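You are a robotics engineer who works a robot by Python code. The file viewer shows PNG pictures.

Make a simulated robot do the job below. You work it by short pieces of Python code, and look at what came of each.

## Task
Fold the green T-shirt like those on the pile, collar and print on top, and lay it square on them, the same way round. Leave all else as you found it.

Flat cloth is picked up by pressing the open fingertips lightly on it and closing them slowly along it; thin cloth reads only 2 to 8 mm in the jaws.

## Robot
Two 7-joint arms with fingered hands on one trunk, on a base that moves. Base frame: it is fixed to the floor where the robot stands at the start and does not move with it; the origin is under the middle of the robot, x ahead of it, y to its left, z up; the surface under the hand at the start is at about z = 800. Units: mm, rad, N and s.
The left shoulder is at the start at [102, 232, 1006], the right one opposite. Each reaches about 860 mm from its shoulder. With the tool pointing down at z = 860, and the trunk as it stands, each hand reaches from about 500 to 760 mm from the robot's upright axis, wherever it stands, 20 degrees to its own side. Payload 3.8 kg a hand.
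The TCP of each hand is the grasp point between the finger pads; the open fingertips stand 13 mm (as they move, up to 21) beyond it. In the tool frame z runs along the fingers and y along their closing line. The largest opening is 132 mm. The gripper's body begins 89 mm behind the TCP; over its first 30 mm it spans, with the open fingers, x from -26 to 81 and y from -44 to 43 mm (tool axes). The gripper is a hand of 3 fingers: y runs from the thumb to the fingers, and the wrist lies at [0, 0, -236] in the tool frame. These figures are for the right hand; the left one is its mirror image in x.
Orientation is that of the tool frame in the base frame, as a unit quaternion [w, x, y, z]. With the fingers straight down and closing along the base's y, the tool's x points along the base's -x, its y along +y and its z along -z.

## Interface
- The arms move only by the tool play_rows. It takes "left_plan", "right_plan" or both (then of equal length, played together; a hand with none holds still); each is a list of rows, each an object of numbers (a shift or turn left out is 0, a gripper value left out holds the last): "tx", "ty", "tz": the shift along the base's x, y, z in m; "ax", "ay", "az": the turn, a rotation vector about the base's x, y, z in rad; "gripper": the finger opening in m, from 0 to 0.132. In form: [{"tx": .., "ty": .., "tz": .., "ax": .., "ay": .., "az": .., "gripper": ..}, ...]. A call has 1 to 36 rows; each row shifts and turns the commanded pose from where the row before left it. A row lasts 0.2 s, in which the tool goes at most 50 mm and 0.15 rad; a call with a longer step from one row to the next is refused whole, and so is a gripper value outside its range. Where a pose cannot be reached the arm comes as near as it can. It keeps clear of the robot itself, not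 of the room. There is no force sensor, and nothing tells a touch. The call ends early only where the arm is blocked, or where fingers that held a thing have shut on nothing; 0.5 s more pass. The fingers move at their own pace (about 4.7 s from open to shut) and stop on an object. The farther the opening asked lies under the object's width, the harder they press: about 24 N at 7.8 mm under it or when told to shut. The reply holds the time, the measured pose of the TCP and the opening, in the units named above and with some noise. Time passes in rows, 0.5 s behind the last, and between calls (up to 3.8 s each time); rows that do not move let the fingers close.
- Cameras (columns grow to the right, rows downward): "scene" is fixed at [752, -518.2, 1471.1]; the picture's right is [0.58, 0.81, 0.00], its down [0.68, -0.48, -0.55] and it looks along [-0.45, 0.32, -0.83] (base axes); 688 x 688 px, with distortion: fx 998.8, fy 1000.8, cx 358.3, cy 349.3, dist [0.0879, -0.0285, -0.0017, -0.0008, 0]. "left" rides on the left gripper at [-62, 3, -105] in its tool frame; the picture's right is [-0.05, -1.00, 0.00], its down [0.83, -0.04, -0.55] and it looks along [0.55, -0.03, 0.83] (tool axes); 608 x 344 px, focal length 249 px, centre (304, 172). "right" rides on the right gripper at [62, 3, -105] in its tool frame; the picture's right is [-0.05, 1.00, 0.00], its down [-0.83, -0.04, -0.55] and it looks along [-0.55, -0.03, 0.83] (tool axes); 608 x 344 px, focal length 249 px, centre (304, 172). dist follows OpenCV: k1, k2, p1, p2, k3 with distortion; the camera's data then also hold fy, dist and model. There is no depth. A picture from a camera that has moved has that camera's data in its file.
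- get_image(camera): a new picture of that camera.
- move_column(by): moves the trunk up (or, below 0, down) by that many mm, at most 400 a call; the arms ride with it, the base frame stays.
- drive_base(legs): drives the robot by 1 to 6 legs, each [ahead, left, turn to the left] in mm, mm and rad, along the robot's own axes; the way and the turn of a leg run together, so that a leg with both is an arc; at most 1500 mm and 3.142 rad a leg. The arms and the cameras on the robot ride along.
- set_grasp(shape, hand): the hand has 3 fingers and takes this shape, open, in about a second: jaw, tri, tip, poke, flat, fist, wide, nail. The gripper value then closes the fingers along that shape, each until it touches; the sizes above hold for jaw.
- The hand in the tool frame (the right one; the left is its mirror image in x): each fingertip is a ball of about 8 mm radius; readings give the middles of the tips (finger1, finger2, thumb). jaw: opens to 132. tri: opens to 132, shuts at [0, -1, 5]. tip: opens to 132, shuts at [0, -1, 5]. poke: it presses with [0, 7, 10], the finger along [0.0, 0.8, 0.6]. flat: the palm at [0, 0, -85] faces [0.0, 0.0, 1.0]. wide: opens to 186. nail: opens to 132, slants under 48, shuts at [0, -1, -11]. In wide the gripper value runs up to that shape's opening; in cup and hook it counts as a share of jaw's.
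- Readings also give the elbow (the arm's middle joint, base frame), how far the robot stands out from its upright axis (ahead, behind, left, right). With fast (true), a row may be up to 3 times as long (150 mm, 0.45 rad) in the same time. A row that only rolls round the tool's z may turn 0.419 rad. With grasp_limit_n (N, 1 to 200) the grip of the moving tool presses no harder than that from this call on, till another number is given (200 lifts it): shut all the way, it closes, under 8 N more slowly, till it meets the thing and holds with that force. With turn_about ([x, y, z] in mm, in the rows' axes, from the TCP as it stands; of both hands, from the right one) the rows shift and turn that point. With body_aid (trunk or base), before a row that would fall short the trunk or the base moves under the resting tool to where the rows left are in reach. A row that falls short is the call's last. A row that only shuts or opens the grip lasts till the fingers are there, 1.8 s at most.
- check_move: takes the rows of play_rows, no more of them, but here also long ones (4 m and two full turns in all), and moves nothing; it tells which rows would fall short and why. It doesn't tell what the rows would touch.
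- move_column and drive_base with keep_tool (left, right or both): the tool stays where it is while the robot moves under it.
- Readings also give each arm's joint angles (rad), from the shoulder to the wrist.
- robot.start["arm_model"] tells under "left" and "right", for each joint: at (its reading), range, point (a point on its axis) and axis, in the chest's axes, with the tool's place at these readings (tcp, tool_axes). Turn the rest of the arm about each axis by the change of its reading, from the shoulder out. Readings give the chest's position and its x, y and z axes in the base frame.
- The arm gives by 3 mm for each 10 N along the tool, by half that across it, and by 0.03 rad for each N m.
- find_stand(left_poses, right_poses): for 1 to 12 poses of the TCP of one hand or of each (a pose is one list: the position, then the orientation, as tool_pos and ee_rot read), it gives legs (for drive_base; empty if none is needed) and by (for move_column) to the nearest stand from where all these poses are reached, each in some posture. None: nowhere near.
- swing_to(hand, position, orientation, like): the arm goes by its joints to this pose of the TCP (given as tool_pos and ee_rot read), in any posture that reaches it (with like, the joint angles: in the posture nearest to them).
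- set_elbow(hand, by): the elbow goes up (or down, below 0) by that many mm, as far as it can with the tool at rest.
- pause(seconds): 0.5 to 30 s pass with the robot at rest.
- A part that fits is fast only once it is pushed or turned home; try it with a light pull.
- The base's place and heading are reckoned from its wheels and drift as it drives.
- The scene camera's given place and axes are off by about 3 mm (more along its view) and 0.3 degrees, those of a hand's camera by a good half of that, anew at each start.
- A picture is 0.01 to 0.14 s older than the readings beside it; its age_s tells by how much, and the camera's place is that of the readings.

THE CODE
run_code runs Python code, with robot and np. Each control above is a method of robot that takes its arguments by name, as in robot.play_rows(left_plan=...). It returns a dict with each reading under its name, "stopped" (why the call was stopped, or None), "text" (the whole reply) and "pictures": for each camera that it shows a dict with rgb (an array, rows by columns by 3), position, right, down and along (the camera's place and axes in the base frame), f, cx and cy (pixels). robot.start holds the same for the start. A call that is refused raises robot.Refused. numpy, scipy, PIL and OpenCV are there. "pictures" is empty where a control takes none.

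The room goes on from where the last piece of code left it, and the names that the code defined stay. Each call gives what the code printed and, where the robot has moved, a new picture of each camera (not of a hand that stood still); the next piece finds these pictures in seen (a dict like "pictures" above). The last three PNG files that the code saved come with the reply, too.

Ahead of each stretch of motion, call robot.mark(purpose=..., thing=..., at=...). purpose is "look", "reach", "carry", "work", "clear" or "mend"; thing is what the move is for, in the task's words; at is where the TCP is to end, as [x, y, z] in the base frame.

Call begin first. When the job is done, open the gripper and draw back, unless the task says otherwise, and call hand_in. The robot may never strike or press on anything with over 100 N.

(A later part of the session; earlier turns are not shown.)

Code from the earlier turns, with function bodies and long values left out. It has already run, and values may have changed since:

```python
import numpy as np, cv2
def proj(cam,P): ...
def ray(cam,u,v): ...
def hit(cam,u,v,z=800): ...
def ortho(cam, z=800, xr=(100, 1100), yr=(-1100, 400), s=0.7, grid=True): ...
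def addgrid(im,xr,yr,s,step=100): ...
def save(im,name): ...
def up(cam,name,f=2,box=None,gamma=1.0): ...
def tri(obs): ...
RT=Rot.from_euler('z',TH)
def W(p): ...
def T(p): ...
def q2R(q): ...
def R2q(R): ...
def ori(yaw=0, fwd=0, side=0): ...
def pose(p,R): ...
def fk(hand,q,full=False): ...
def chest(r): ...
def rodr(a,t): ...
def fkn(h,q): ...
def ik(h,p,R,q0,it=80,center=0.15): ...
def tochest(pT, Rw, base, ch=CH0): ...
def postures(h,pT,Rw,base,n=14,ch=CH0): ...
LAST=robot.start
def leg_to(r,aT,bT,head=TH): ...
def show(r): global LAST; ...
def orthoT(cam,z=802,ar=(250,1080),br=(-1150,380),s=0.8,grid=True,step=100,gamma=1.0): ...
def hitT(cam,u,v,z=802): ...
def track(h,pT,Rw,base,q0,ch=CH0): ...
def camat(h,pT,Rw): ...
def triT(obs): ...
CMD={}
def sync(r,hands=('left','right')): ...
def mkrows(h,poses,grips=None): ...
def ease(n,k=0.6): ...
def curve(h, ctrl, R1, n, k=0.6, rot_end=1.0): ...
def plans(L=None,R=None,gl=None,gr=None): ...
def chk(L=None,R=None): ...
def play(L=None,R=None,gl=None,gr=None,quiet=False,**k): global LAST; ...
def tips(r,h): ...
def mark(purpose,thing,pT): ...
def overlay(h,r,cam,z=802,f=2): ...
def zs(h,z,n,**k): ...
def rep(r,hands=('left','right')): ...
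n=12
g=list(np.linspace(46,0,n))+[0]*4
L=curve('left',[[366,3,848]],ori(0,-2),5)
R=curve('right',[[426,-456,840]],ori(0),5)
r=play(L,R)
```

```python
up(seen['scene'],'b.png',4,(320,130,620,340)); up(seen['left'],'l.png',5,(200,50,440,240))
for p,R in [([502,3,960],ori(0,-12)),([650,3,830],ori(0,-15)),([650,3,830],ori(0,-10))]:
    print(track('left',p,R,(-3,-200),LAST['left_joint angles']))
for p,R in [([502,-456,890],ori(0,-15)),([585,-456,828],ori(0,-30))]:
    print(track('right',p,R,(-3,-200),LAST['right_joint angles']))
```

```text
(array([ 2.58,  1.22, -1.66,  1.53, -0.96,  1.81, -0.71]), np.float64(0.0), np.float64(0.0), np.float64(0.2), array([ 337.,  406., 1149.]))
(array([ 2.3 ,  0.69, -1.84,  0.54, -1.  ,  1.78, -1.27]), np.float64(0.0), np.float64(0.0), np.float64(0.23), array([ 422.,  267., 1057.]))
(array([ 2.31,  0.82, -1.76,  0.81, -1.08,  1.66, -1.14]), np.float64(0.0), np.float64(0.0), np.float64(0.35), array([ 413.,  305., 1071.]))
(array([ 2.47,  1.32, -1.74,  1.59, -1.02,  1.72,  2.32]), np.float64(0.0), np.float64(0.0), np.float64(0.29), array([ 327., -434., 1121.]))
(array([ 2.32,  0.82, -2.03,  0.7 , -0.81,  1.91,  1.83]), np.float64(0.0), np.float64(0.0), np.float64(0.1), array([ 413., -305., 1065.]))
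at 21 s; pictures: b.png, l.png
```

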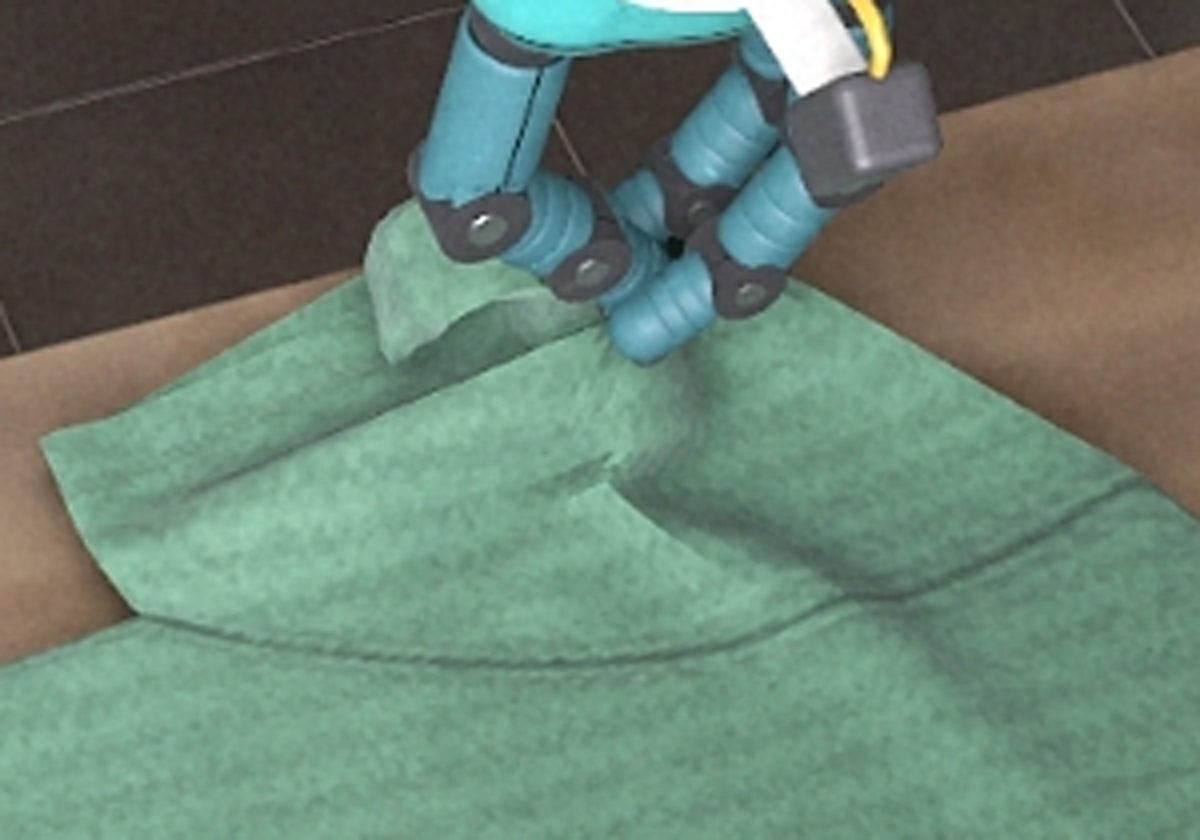

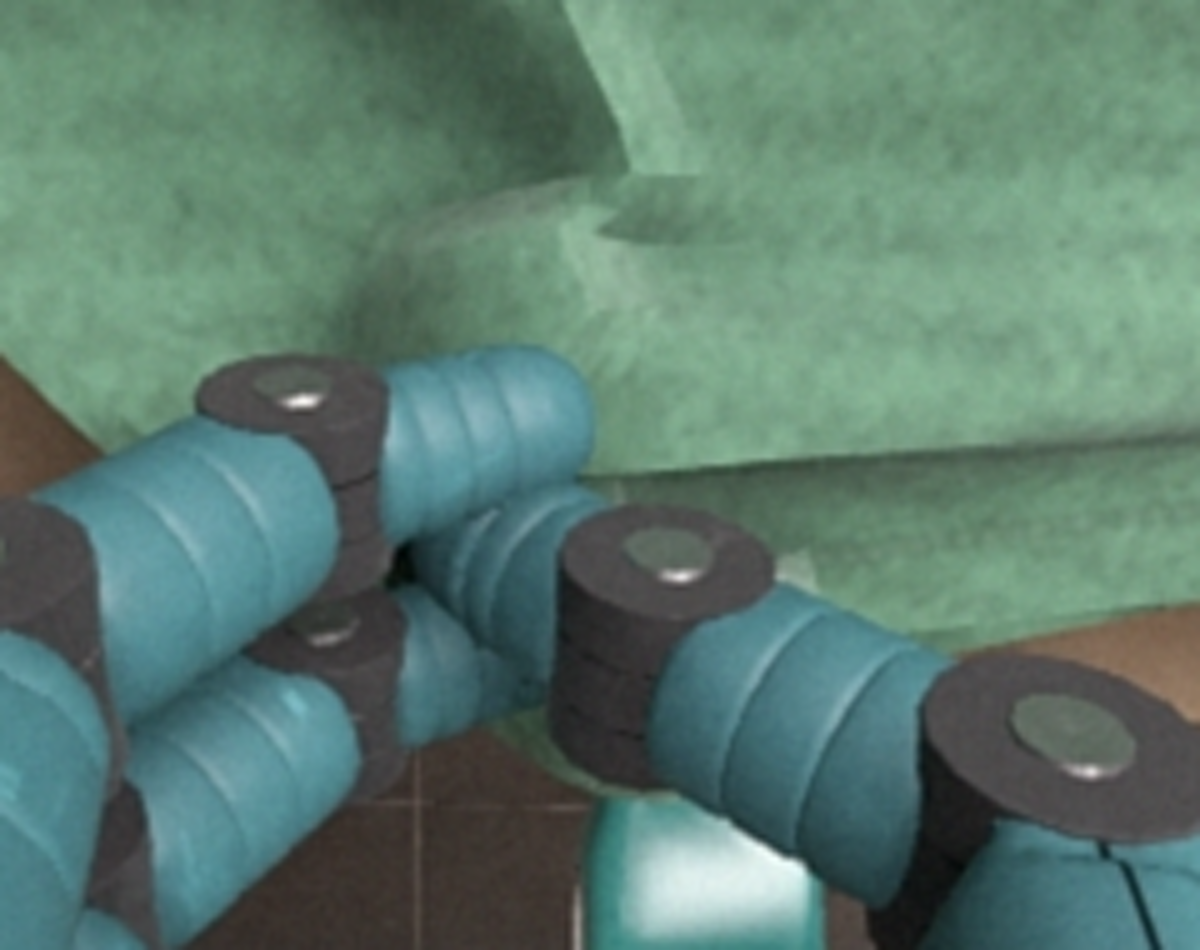

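```python
L=curve('left',[[450,3,950],[510,3,955]],ori(0,-10),12,k=.4); R=curve('right',[[470,-456,890],[506,-456,892]],ori(0,-15),12,k=.4)
r=play(L,R); rep(r)
```

```text
t 24.8 stopped stopped in row 12 (left hand): the held thing left the tool; the commanded pose is now the measured one
left [509.6   2.9 954.5] z [-0.18  0.   -0.98] y [ 0.  1. -0.] w 0.0 q [ 2.4   1.21 -1.38  1.55 -1.09  1.89 -0.63]
right [ 506.1 -454.9  891.9] z [-0.25 -0.   -0.97] y [ 0.  1. -0.] w 4.3 q [ 2.27  1.32 -1.44  1.58 -1.12  1.83  2.37]
base [  -3.56 -200.4 ] -0.1 chest [  55.71 -196.92  994.1 ] [0.8013, -0.2476, -0.5446] [-292.0, 190.0]
STOPPED time_s: 24.8
left_tool_pos: [488.2, -146.2, 954.5]
left_ee_rot: [-0.087, 0.149, 0.985, 0.013]
left_gripper_width: 0.0
left_shape: jaw
left_fingertips: [[-11.9, 3.2, 4.6], [12.2, 1.2, 3.2], [0.4, -1.3, -0.1]]
left_joint angles: [2.395, 1.213, -1.381, 1.548, -1.087, 1.887, -0.634]
left_elbow: [397.1, 101.0, 1115.9]
right_tool_pos: [351.0, -583.0, 891.9]
right_ee_rot: [-0.127, 0.149, 0.981, 0.018]
right_gripper_width: 4.3
right_shape: jaw
right_fingertips: [[12.5, 5.8, 3.4], [-11.3, 5.9, 3.5], [0.3, -6.2, 0.8]]
right_joint angles: [2.269, 1.316, -1.436, 1.578, -1.121, 1.834, 2.374]
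right_elbow: [130.8, -709.0, 1089.1]
left joints allow a turn about the tool's z of: [2.443, -3.84]
right joints allow a turn about the tool's z of: [0.698, -5.411]
trunk travel left (down, up): [-292.0, 190.0]
robot x, y, heading: [-62.0, -190.6, -0.298]
stands out: [630.0, 290.0, 480.0, 510.0]
chest position: [-4.3, -204.6, 994.1]
chest axes: [[0.8013, -0.2476, -0.5446], [0.2952, 0.9554, 0.0], [0.5203, -0.1607, 0.8387]]
stopped in row 12 (left hand): the held thing left the tool; the commanded pose is now the measured one
   left cmd [510.   3. 955.] err [-0.4 -0.1 -0.5] rot [-0.  2. -4.] w 0.0 tips [-11.9   3.2   4.6  12.2   1.2   3.2   0.4  -1.3  -0.1]
   right cmd [ 506. -456.  892.] err [ 0.1  1.1 -0.1] rot [-3. -5. -4.] w 4.3 tips [ 12.5   5.8   3.4 -11.3   5.9   3.5   0.3  -6.2   0.8]
at 25 s; pictures: scene, right, left
```

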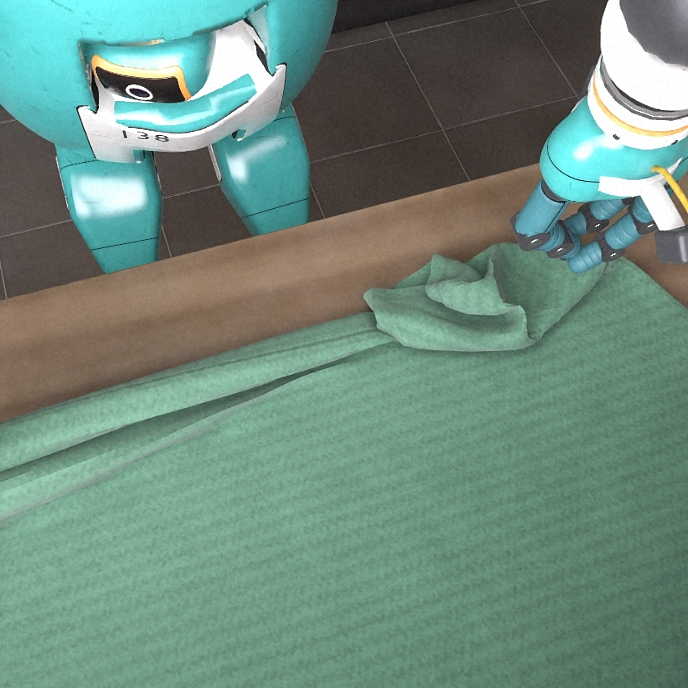

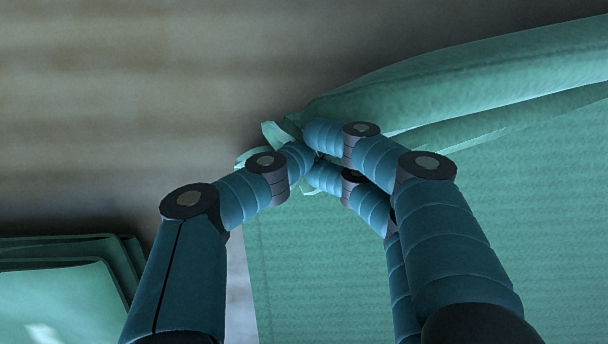

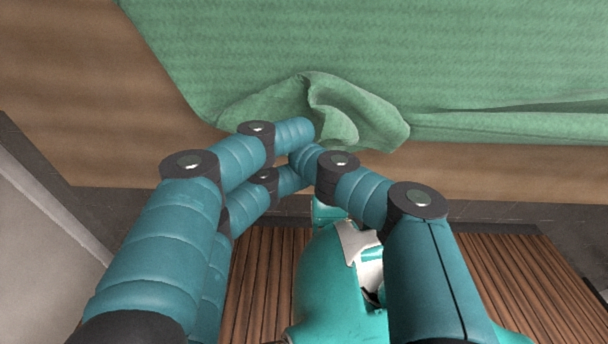

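```python
sync(LAST)
P3=dict(seen)
up(seen['scene'],'b.png',4.5,(340,210,660,380)); up(seen['left'],'l.png',6,(190,50,440,180))
A=[orthoT(c,815,(320,640),(-220,200),1.7,step=50) for c in (seen['scene'],seen['left'])]
save(np.hstack(A),'a.png')
```

```text
at 25 s; pictures: b.png, l.png, a.png
```

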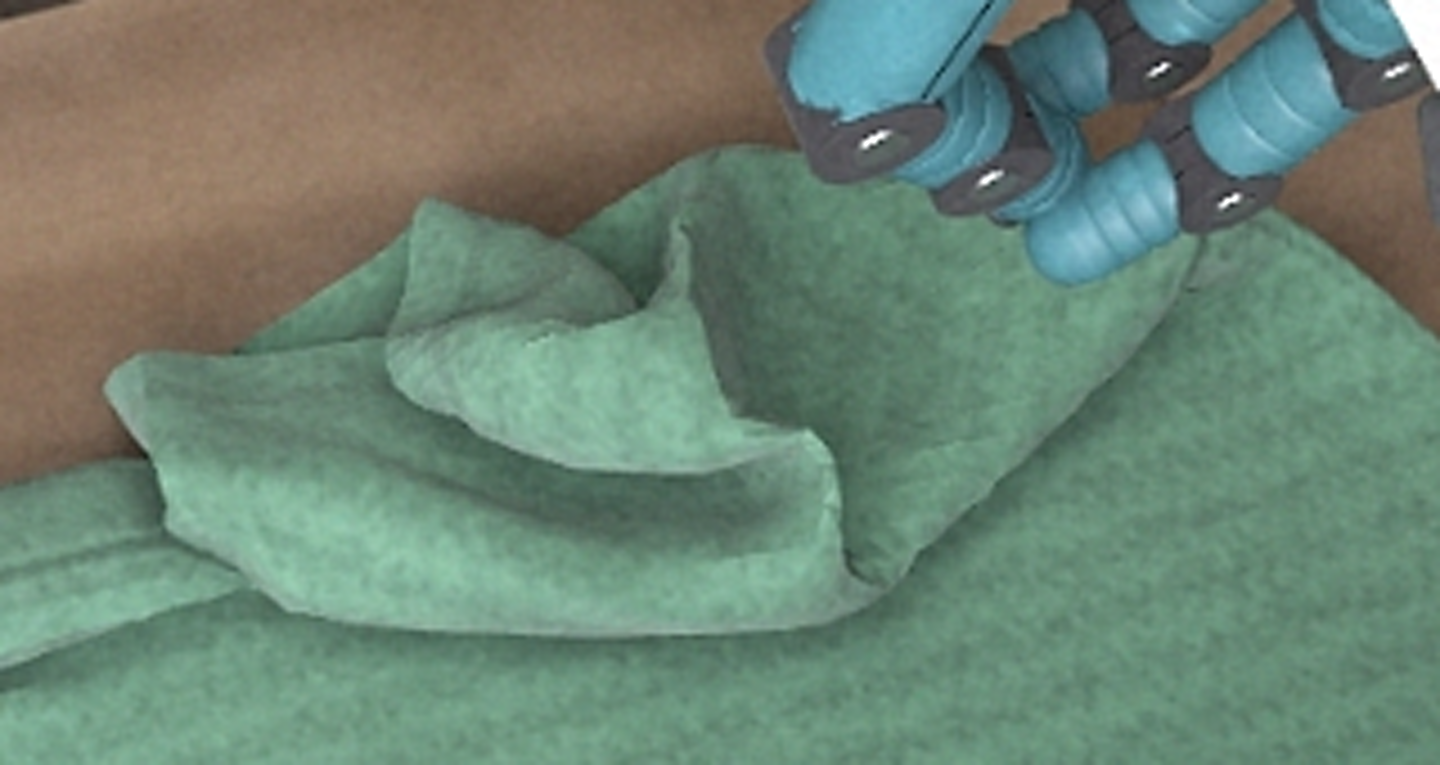

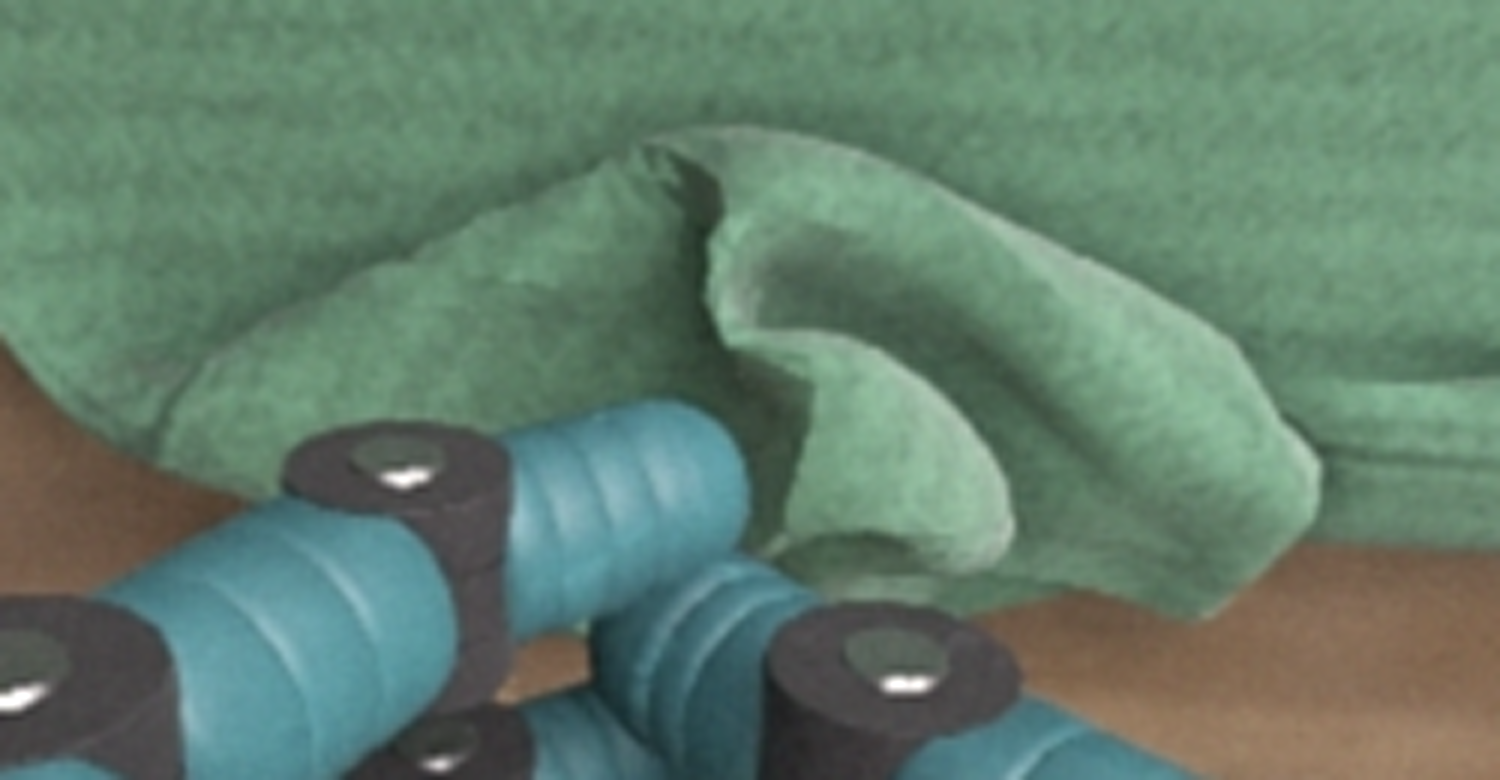

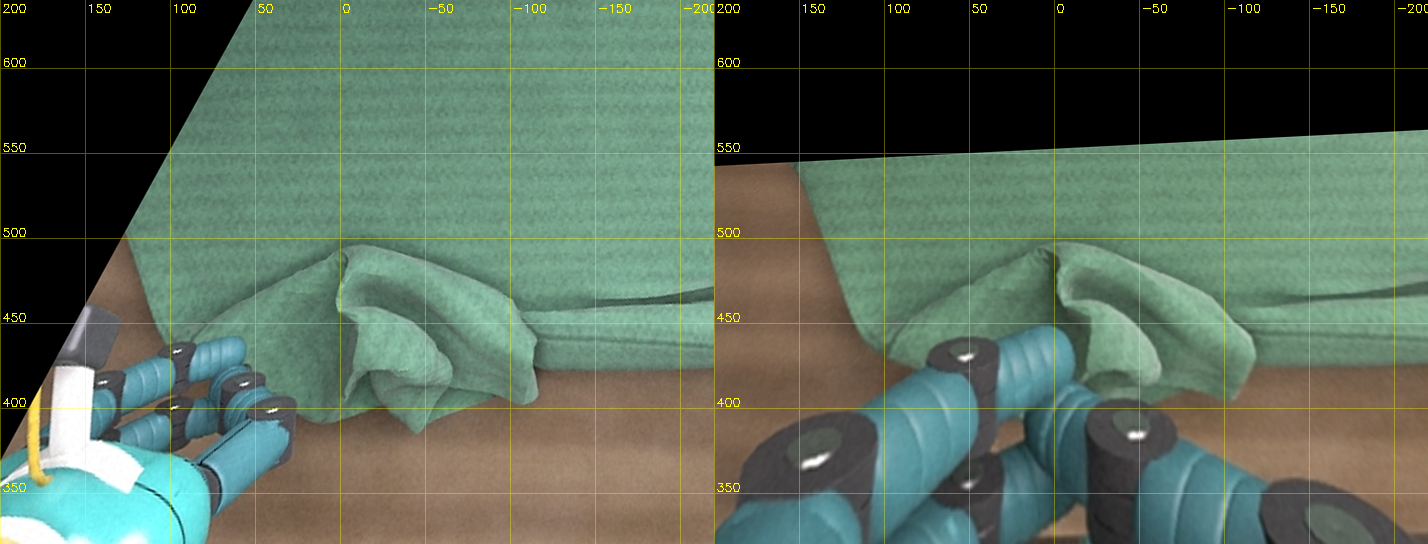

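```python
def sc(u,v): return (P3['scene'],340+u/4.5,210+v/4.5)
def lc(u,v): return (P3['left'],190+u/6,50+v/6)
for n,o in dict(F1=[sc(683,222),lc(775,545)],F2=[sc(810,432),lc(715,255)],F2b=[sc(740,418),lc(812,385)],F4=[sc(388,355),lc(1012,520)],F5=[sc(135,355),lc(1205,615)],F6=[sc(105,385),lc(1320,475)],F7=[sc(875,590),lc(650,150)],seam=[sc(1200,235),lc(160,455)]).items(): print(n,triT(o))
for z in (805,815,825,835): print(z,hitT(*sc(428,200),z),hitT(*sc(720,148),z))
# sweep of heights for a coarse height map
def heightmap(c1,c2,ar,br,zs_,s=1.0,win=15):
    best=None
    sc_=[]
    for z in zs_:
        a=cv2.cvtColor(orthoT(c1,z,ar,br,s,grid=False),cv2.COLOR_RGB2GRAY).astype(np.float32)
        b=cv2.cvtColor(orthoT(c2,z,ar,br,s,grid=False),cv2.COLOR_RGB2GRAY).astype(np.float32)
        a=cv2.GaussianBlur(a,(0,0),1);b=cv2.GaussianBlur(b,(0,0),1)
        f=lambda x:cv2.GaussianBlur(x,(0,0),win/3)
        ma,mb=f(a),f(b); sc_.append((f(a*b)-ma*mb)/np.sqrt((f(a*a)-ma*ma+1)*(f(b*b)-mb*mb+1)))
    sc_=np.array(sc_); return np.array(zs_)[sc_.argmax(0)],sc_.max(0)
```

```text
F1 (array([433.2, -15.3, 844.5]), [5.0, 5.0])
F2 (array([475.9,  -4.5, 830.3]), [7.2, 7.2])
F2b (array([466.4, -18.9, 838.5]), [0.2, 0.2])
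F4 (array([419.5, -64.1, 811.7]), [3.5, 3.5])
F5 (array([ 401.4, -107.5,  811.4]), [0.9, 0.9])
F6 (array([ 428.3, -118.2,  821.9]), [13.0, 13.0])
F7 (array([482.1,   8. , 792.5]), [1.6, 1.6])
seam (array([410.2, 110.3, 776.5]), [3.7, 3.7])
805 [378.7 -41.1 805. ] [384.7  16.3 805. ]
815 [386.1 -44.6 815. ] [392.   11.9 815. ]
825 [393.5 -48.1 825. ] [399.3   7.5 825. ]
835 [400.9 -51.6 835. ] [406.6   3.1 835. ]
at 25 s; pictures: none, as the robot has not moved
```

```python
mark('mend','green T-shirt, near sleeve',[414,-22,822])
L=curve('left',[[420,-22,930],[412,-22,880],[414,-22,823]],ori(0,10),11)
chk(L)
r=play(L,None,58); rep(r)
up(seen['scene'],'b.png',4.5,(340,190,660,380))
```

```text
left_plan 11 max step 22.3 0.043
every row is in reach
left fingertips at the last pose, as now bent (base frame): [[402.0, -143.0, 821.0], [379.0, -138.0, 818.0], [389.0, -143.0, 823.0]]
t 27.5 stopped None
left [414.2 -22.1 823.3] z [ 0.18  0.   -0.98] y [0. 1. 0.] w 58.1 q [ 2.23  1.42 -1.41  2.4  -1.51  1.44 -0.09]
right [ 506.  -454.9  892.1] z [-0.25 -0.   -0.97] y [ 0.  1. -0.] w 3.9 q [ 2.27  1.32 -1.44  1.58 -1.12  1.83  2.37]
base [  -3.56 -200.4 ] -0.1 chest [  55.71 -196.92  993.9 ] [0.8013, -0.2476, -0.5447] [-292.0, 190.0]
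   left cmd [414. -22. 823.] err [ 0.2 -0.1  0.3] rot [ 3. -3. -3.] w 58.1 tips [-12.   36.5   5.8  11.5  37.1   5.3  -0.2 -37.9   5. ]
   right cmd [ 506.1 -454.9  891.9] err [-0.1 -0.   0.2] rot [-0.  0.  0.] w 3.9 tips [ 12.5   5.8   3.4 -11.3   5.9   3.5   0.3  -6.2   0.8]
at 28 s; pictures: scene, left, b.png
```

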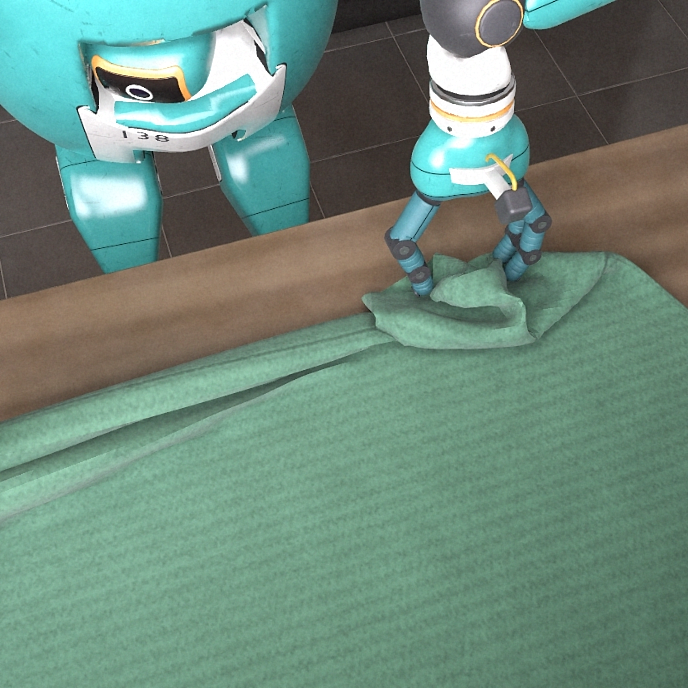

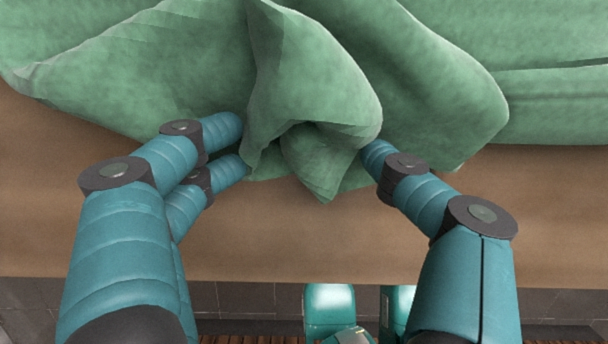

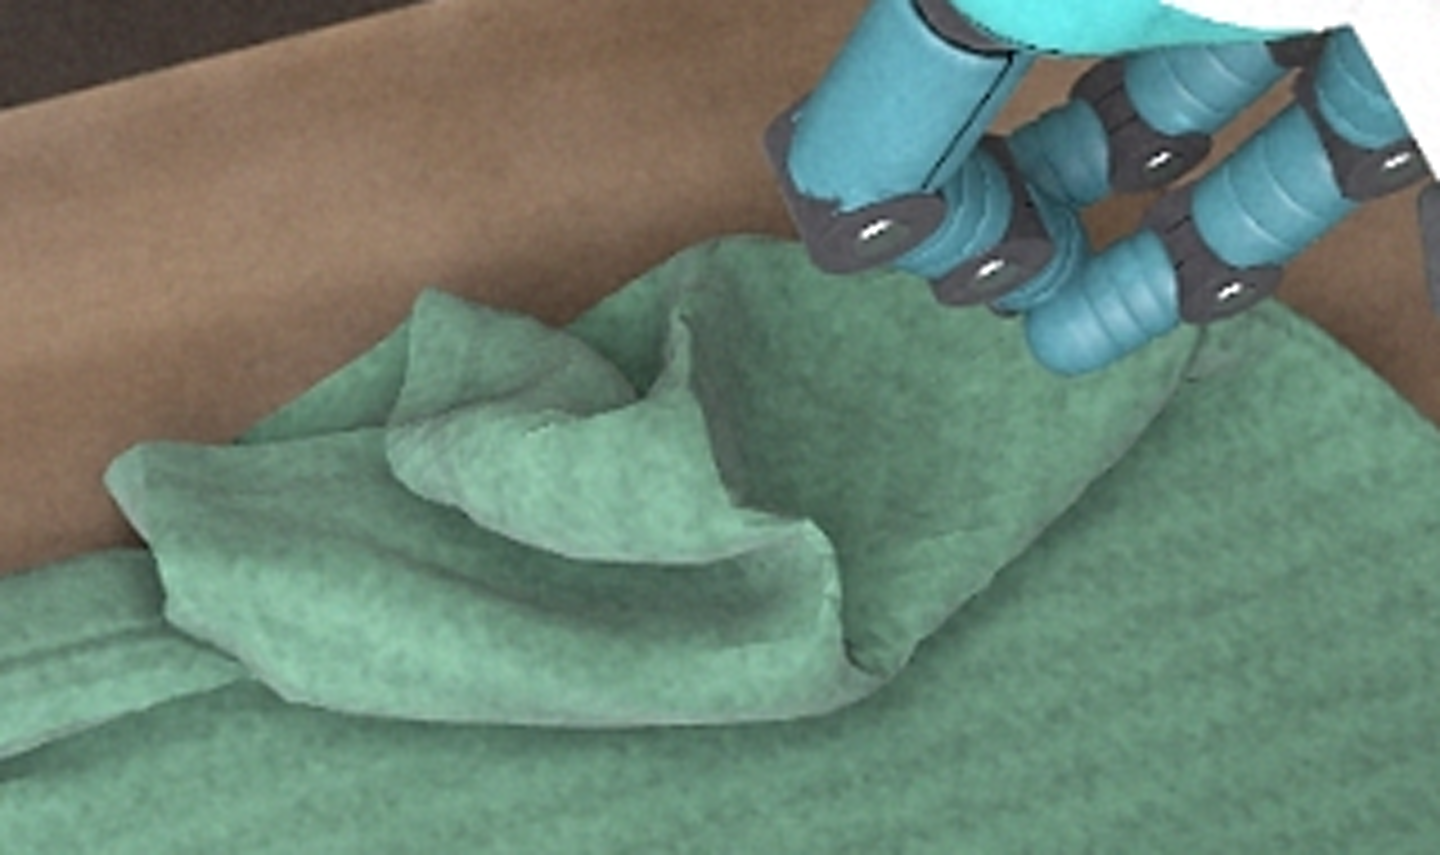

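```python
n=12
g=list(np.linspace(53,0,n))+[0]*4
L=[(np.array([414,-22,823-min(1,(i+1)/n)*3]),CMD['left'][1]) for i in range(n+4)]
r=play(L,None,g,grasp_limit_n=12); rep(r); print(r['pictures'].keys())
```

```text
t 31.8 stopped None
left [414.4 -22.  821.1] z [ 0.18  0.   -0.98] y [0. 1. 0.] w 7.0 q [ 2.22  1.42 -1.41  2.4  -1.51  1.44 -0.09]
right [ 506.  -454.9  892. ] z [-0.25 -0.   -0.97] y [ 0.  1. -0.] w 3.9 q [ 2.27  1.32 -1.44  1.58 -1.12  1.83  2.37]
base [  -3.56 -200.4 ] -0.1 chest [  55.71 -196.92  993.9 ] [0.8012, -0.2476, -0.5448] [-292.0, 190.0]
   left cmd [414. -22. 820.] err [0.4 0.  1.1] rot [ 3. -3. -3.] w 7.0 tips [-12.9   9.5   3.6  11.9   8.2   3.5  -0.6  -6.1   2.3]
   right cmd [ 506.1 -454.9  891.9] err [-0.1 -0.   0.1] rot [-0.  0.  0.] w 3.9 tips [ 12.5   5.8   3.4 -11.3   5.9   3.5   0.3  -6.2   0.8]
dict_keys([])
at 32 s; pictures: scene, left
```

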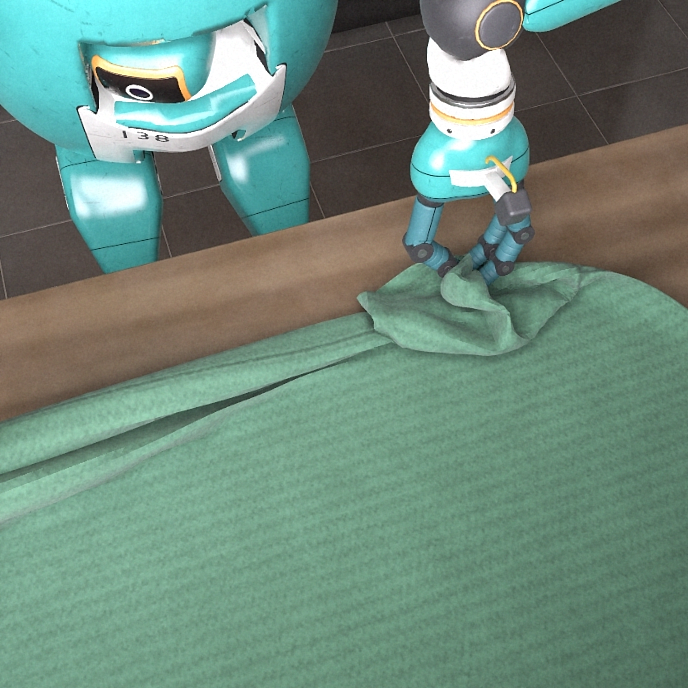

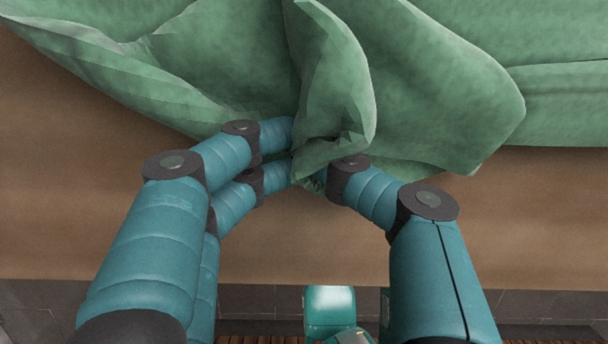

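```python
mark('work','green T-shirt, near side folded in',[520,0,950])
L=curve('left',[[425,-15,880],[470,0,945],[520,0,950]],ori(0,-4),12,k=.5)
r=play(L,None); rep(r)
```

```text
t 34.6 stopped None
left [520.7  -0.1 950.7] z [-0.07 -0.   -1.  ] y [ 0.  1. -0.] w 5.9 q [ 2.4   1.24 -1.38  1.62 -1.16  1.81 -0.61]
right [ 506.1 -455.   892. ] z [-0.25 -0.   -0.97] y [ 0.  1. -0.] w 3.9 q [ 2.27  1.32 -1.44  1.58 -1.12  1.83  2.37]
base [  -3.56 -200.4 ] -0.1 chest [  55.83 -196.98  994.  ] [0.8013, -0.2475, -0.5447] [-292.0, 190.0]
   left cmd [520.   0. 950.] err [ 0.7 -0.1  0.7] rot [-0. -1. -1.] w 5.9 tips [-12.9   9.5   3.6  11.9   8.2   3.5  -0.6  -6.1   2.3]
   right cmd [ 506.1 -454.9  891.9] err [ 0.  -0.1  0.1] rot [-0.  0.  0.] w 3.9 tips [ 12.5   5.8   3.4 -11.3   5.9   3.5   0.3  -6.2   0.8]
at 35 s; pictures: scene, left
```

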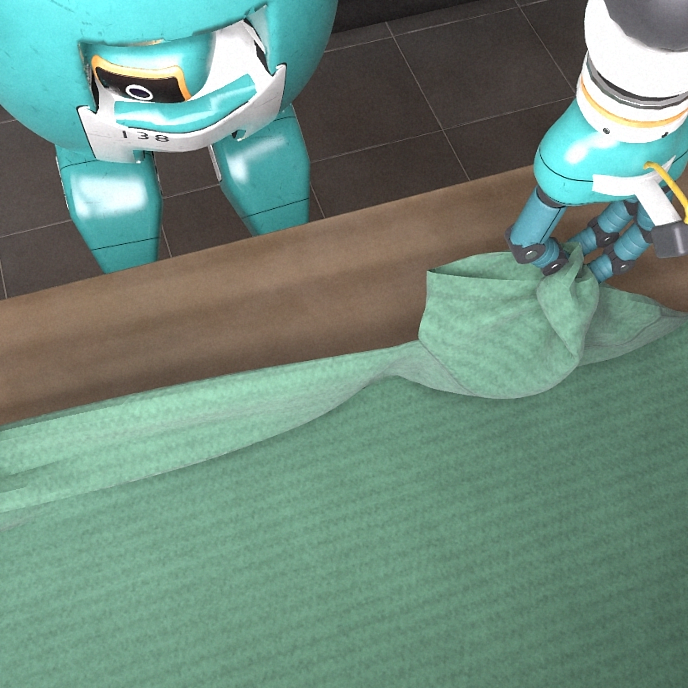

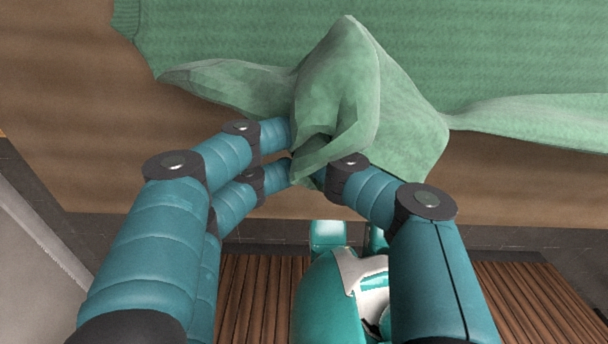

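```python
mark('work','green T-shirt, near side folded in',[650,0,845])
L=curve('left',[[590,0,925],[645,0,850]],ori(0,-13),12,k=.6); R=curve('right',[[550,-456,880],[578,-456,838]],ori(0,-27),12,k=.6)
chk(L,R)
r=play(L,R); rep(r)
def grab(): 
    return {k:robot.get_image(camera=k)['pictures'][k] for k in ('scene','left','right')}
C=grab()
save(np.vstack([orthoT(C[k],810,(400,760),(-600,250),1.2,step=50,gamma=.85) for k in C]),'a.png')
```

```text
left_plan 12 max step 18.0 0.017
right_plan 12 max step 10.2 0.024
every row is in reach
left fingertips at the last pose, as now bent (base frame): [[630.0, -183.0, 844.0], [607.0, -177.0, 849.0], [615.0, -195.0, 849.0]]
right fingertips at the last pose, as now bent (base frame): [[409.0, -596.0, 840.0], [429.0, -602.0, 829.0], [417.0, -611.0, 837.0]]
t 37.7 stopped None
left [644.7   0.3 850.6] z [-0.22  0.   -0.98] y [0. 1. 0.] w 5.9 q [ 2.24  0.79 -1.47  0.74 -1.29  1.84 -1.11]
right [ 577.6 -455.8  838.6] z [-0.45 -0.   -0.89] y [-0.  1. -0.] w 3.9 q [ 2.24  0.95 -1.66  0.9  -1.07  1.94  2.  ]
base [  -3.56 -200.4 ] -0.1 chest [  55.77 -196.79  993.4 ] [0.8009, -0.2475, -0.5452] [-292.0, 190.0]
   left cmd [645.   0. 850.] err [-0.3  0.3  0.6] rot [ 1. -4. -0.] w 5.9 tips [-12.9   9.5   3.6  11.9   8.2   3.5  -0.6  -6.1   2.3]
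   right cmd [ 578. -456.  838.] err [-0.4  0.2  0.6] rot [-2. -4.  0.] w 3.9 tips [ 12.5   5.8   3.4 -11.3   5.9   3.5  -0.1  -4.8   1.7]
at 38 s; pictures: scene, right, left, a.png
```

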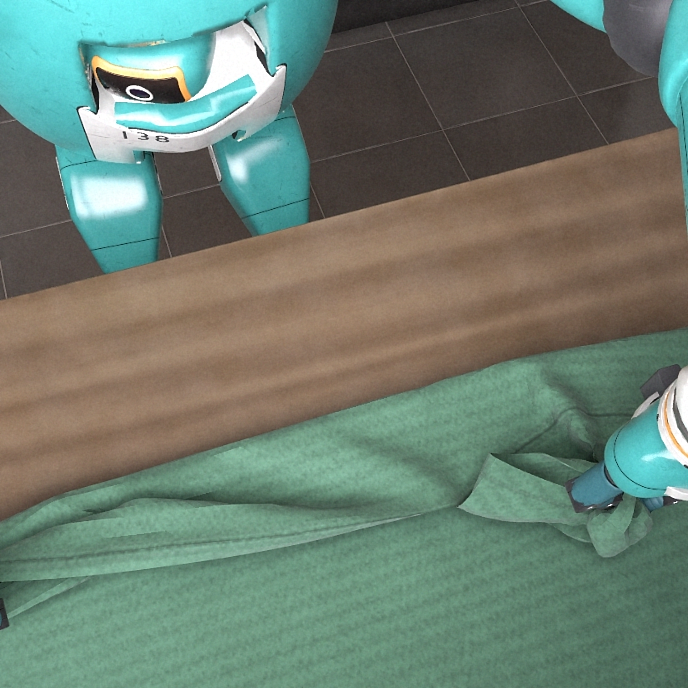

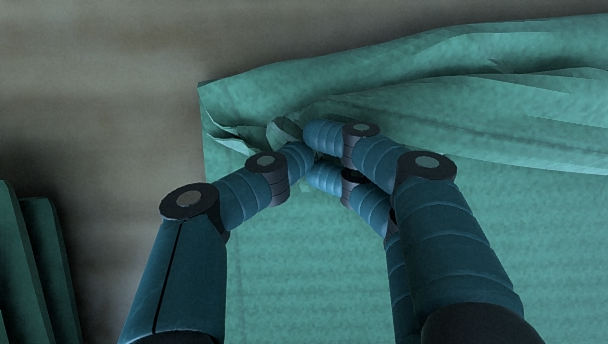

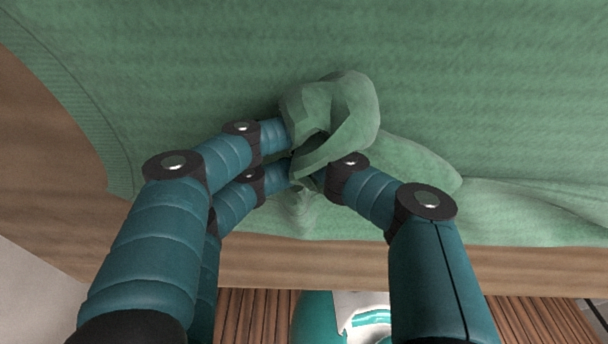

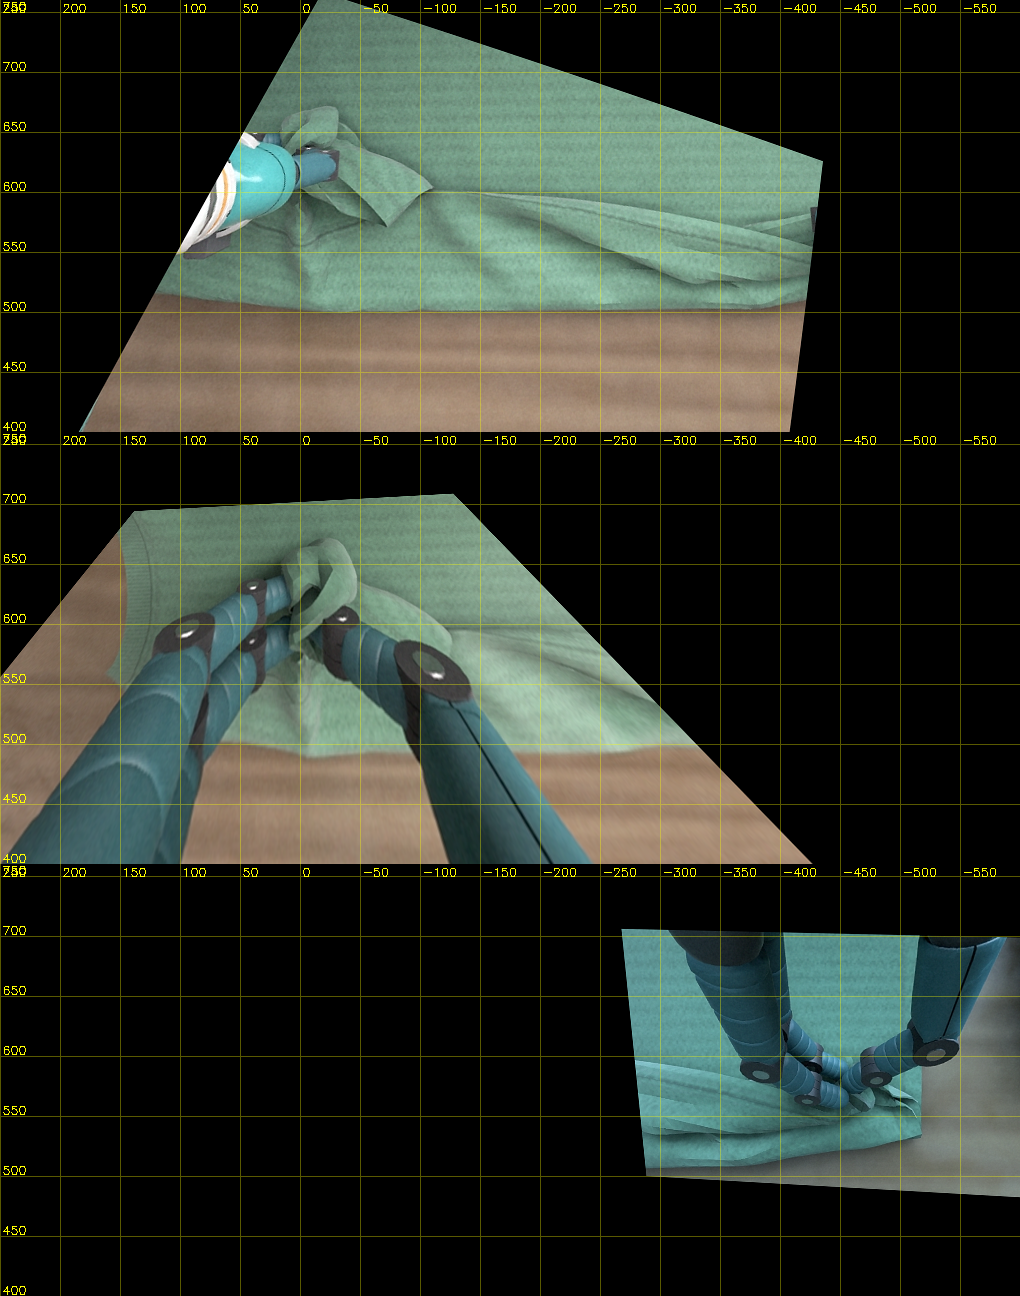

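```python
mark('clear','green T-shirt',[660,0,930])
L=curve('left',[[655,0,838]],ori(0,-12),3)+[(np.array([655,0,838.]),ori(0,-12))]*7
R=curve('right',[[580,-460,831]],ori(0,-27),3)+[(np.array([580,-460-3*(i+1),831.]),ori(0,-27)) for i in range(7)]
g=[None]*2+[60]*8
r=play(L,R,g,g,quiet=True); rep(r)
L=curve('left',[[660,0,890],[640,0,950]],ori(0,8),8); R=curve('right',[[590,-481,880],[580,-470,950]],ori(0,-3),8)
r=play(L,R)
C=grab()
save(np.vstack([orthoT(C[k],810,(400,760),(-600,250),1.2,step=50,gamma=.85) for k in C]),'a.png')
```

```text
left cmd [655.   0. 838.] err [ 0.  -0.6  0.9] rot [-2.  5. -0.] w 59.7 tips [-12.3  38.4   4.7  11.1  38.2   4.9   0.3 -38.6   4.9]
   right cmd [ 580. -481.  831.] err [ 0.3 -0.6  0.1] rot [-1. -6. -2.] w 60.1 tips [ 12.   37.7   4.9 -12.2  38.    6.    0.4 -39.3   4. ]
t 42.4 stopped None
left [640.4  -0.3 950.8] z [ 0.14  0.   -0.99] y [-0.  1.  0.] w 59.7 q [ 2.4   1.07 -1.43  1.25 -1.38  1.68 -0.85]
right [ 579.9 -470.3  950.3] z [-0.05  0.01 -1.  ] y [-0.    1.    0.01] w 60.1 q [ 2.46  1.25 -1.57  1.32 -1.19  1.78  2.19]
base [  -3.56 -200.4 ] -0.1 chest [  55.61 -196.95  994.5 ] [0.8015, -0.2476, -0.5444] [-292.0, 190.0]
at 42 s; pictures: scene, right, left, a.png
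```

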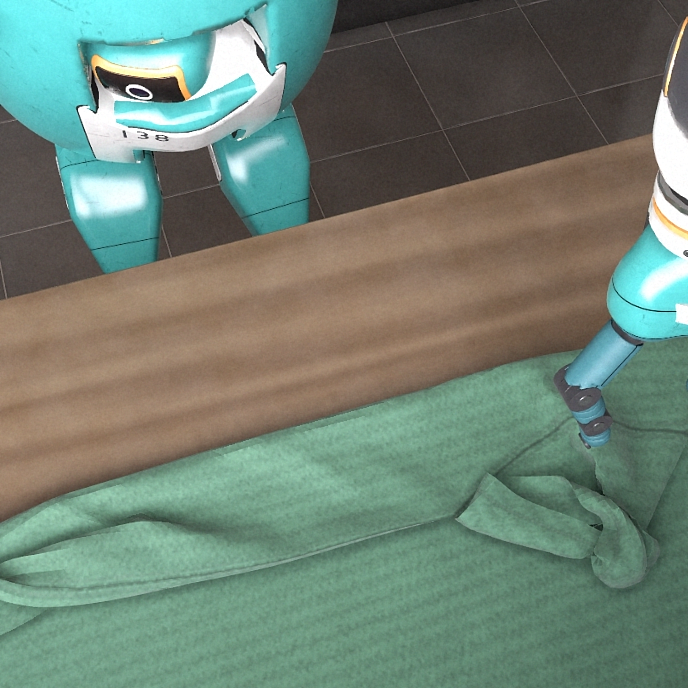

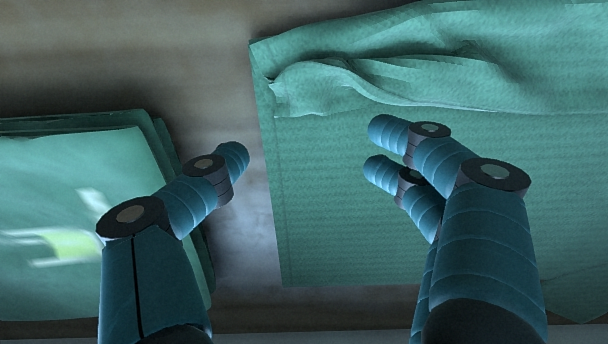

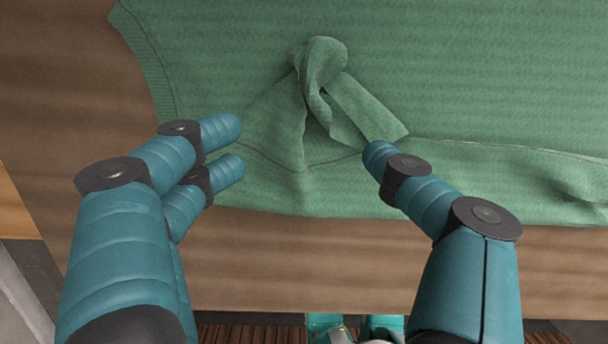

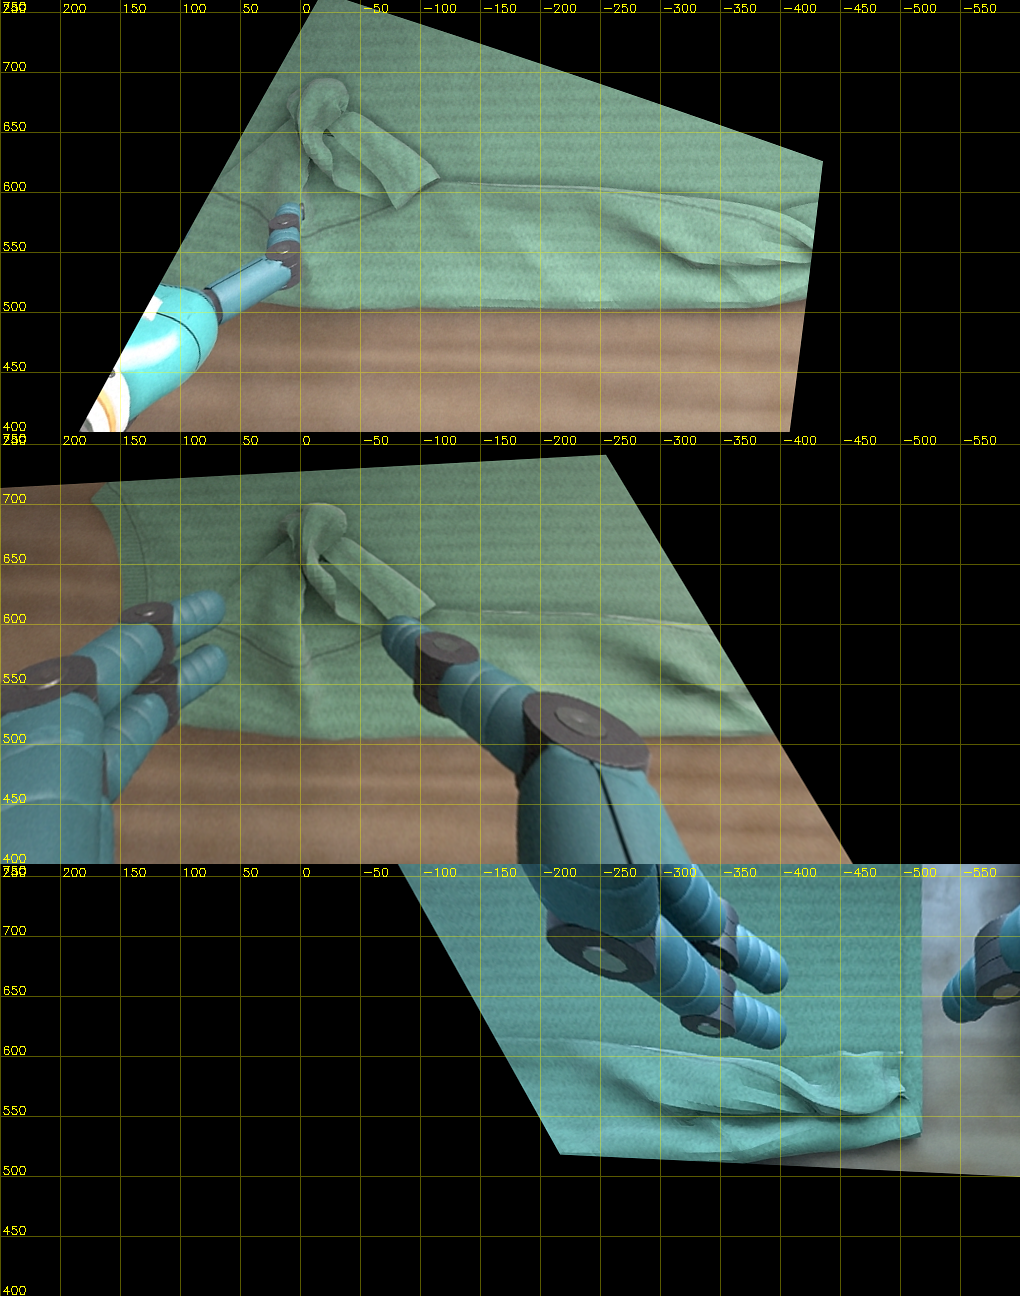

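```python
C1=C
up(C['scene'],'b.png',5,(430,400,688,610)); up(C['left'],'l.png',6,(200,10,440,200)); up(C['right'],'r.png',5,(230,0,540,140),gamma=.8)
```

```text
at 42 s; pictures: b.png, l.png, r.png
```

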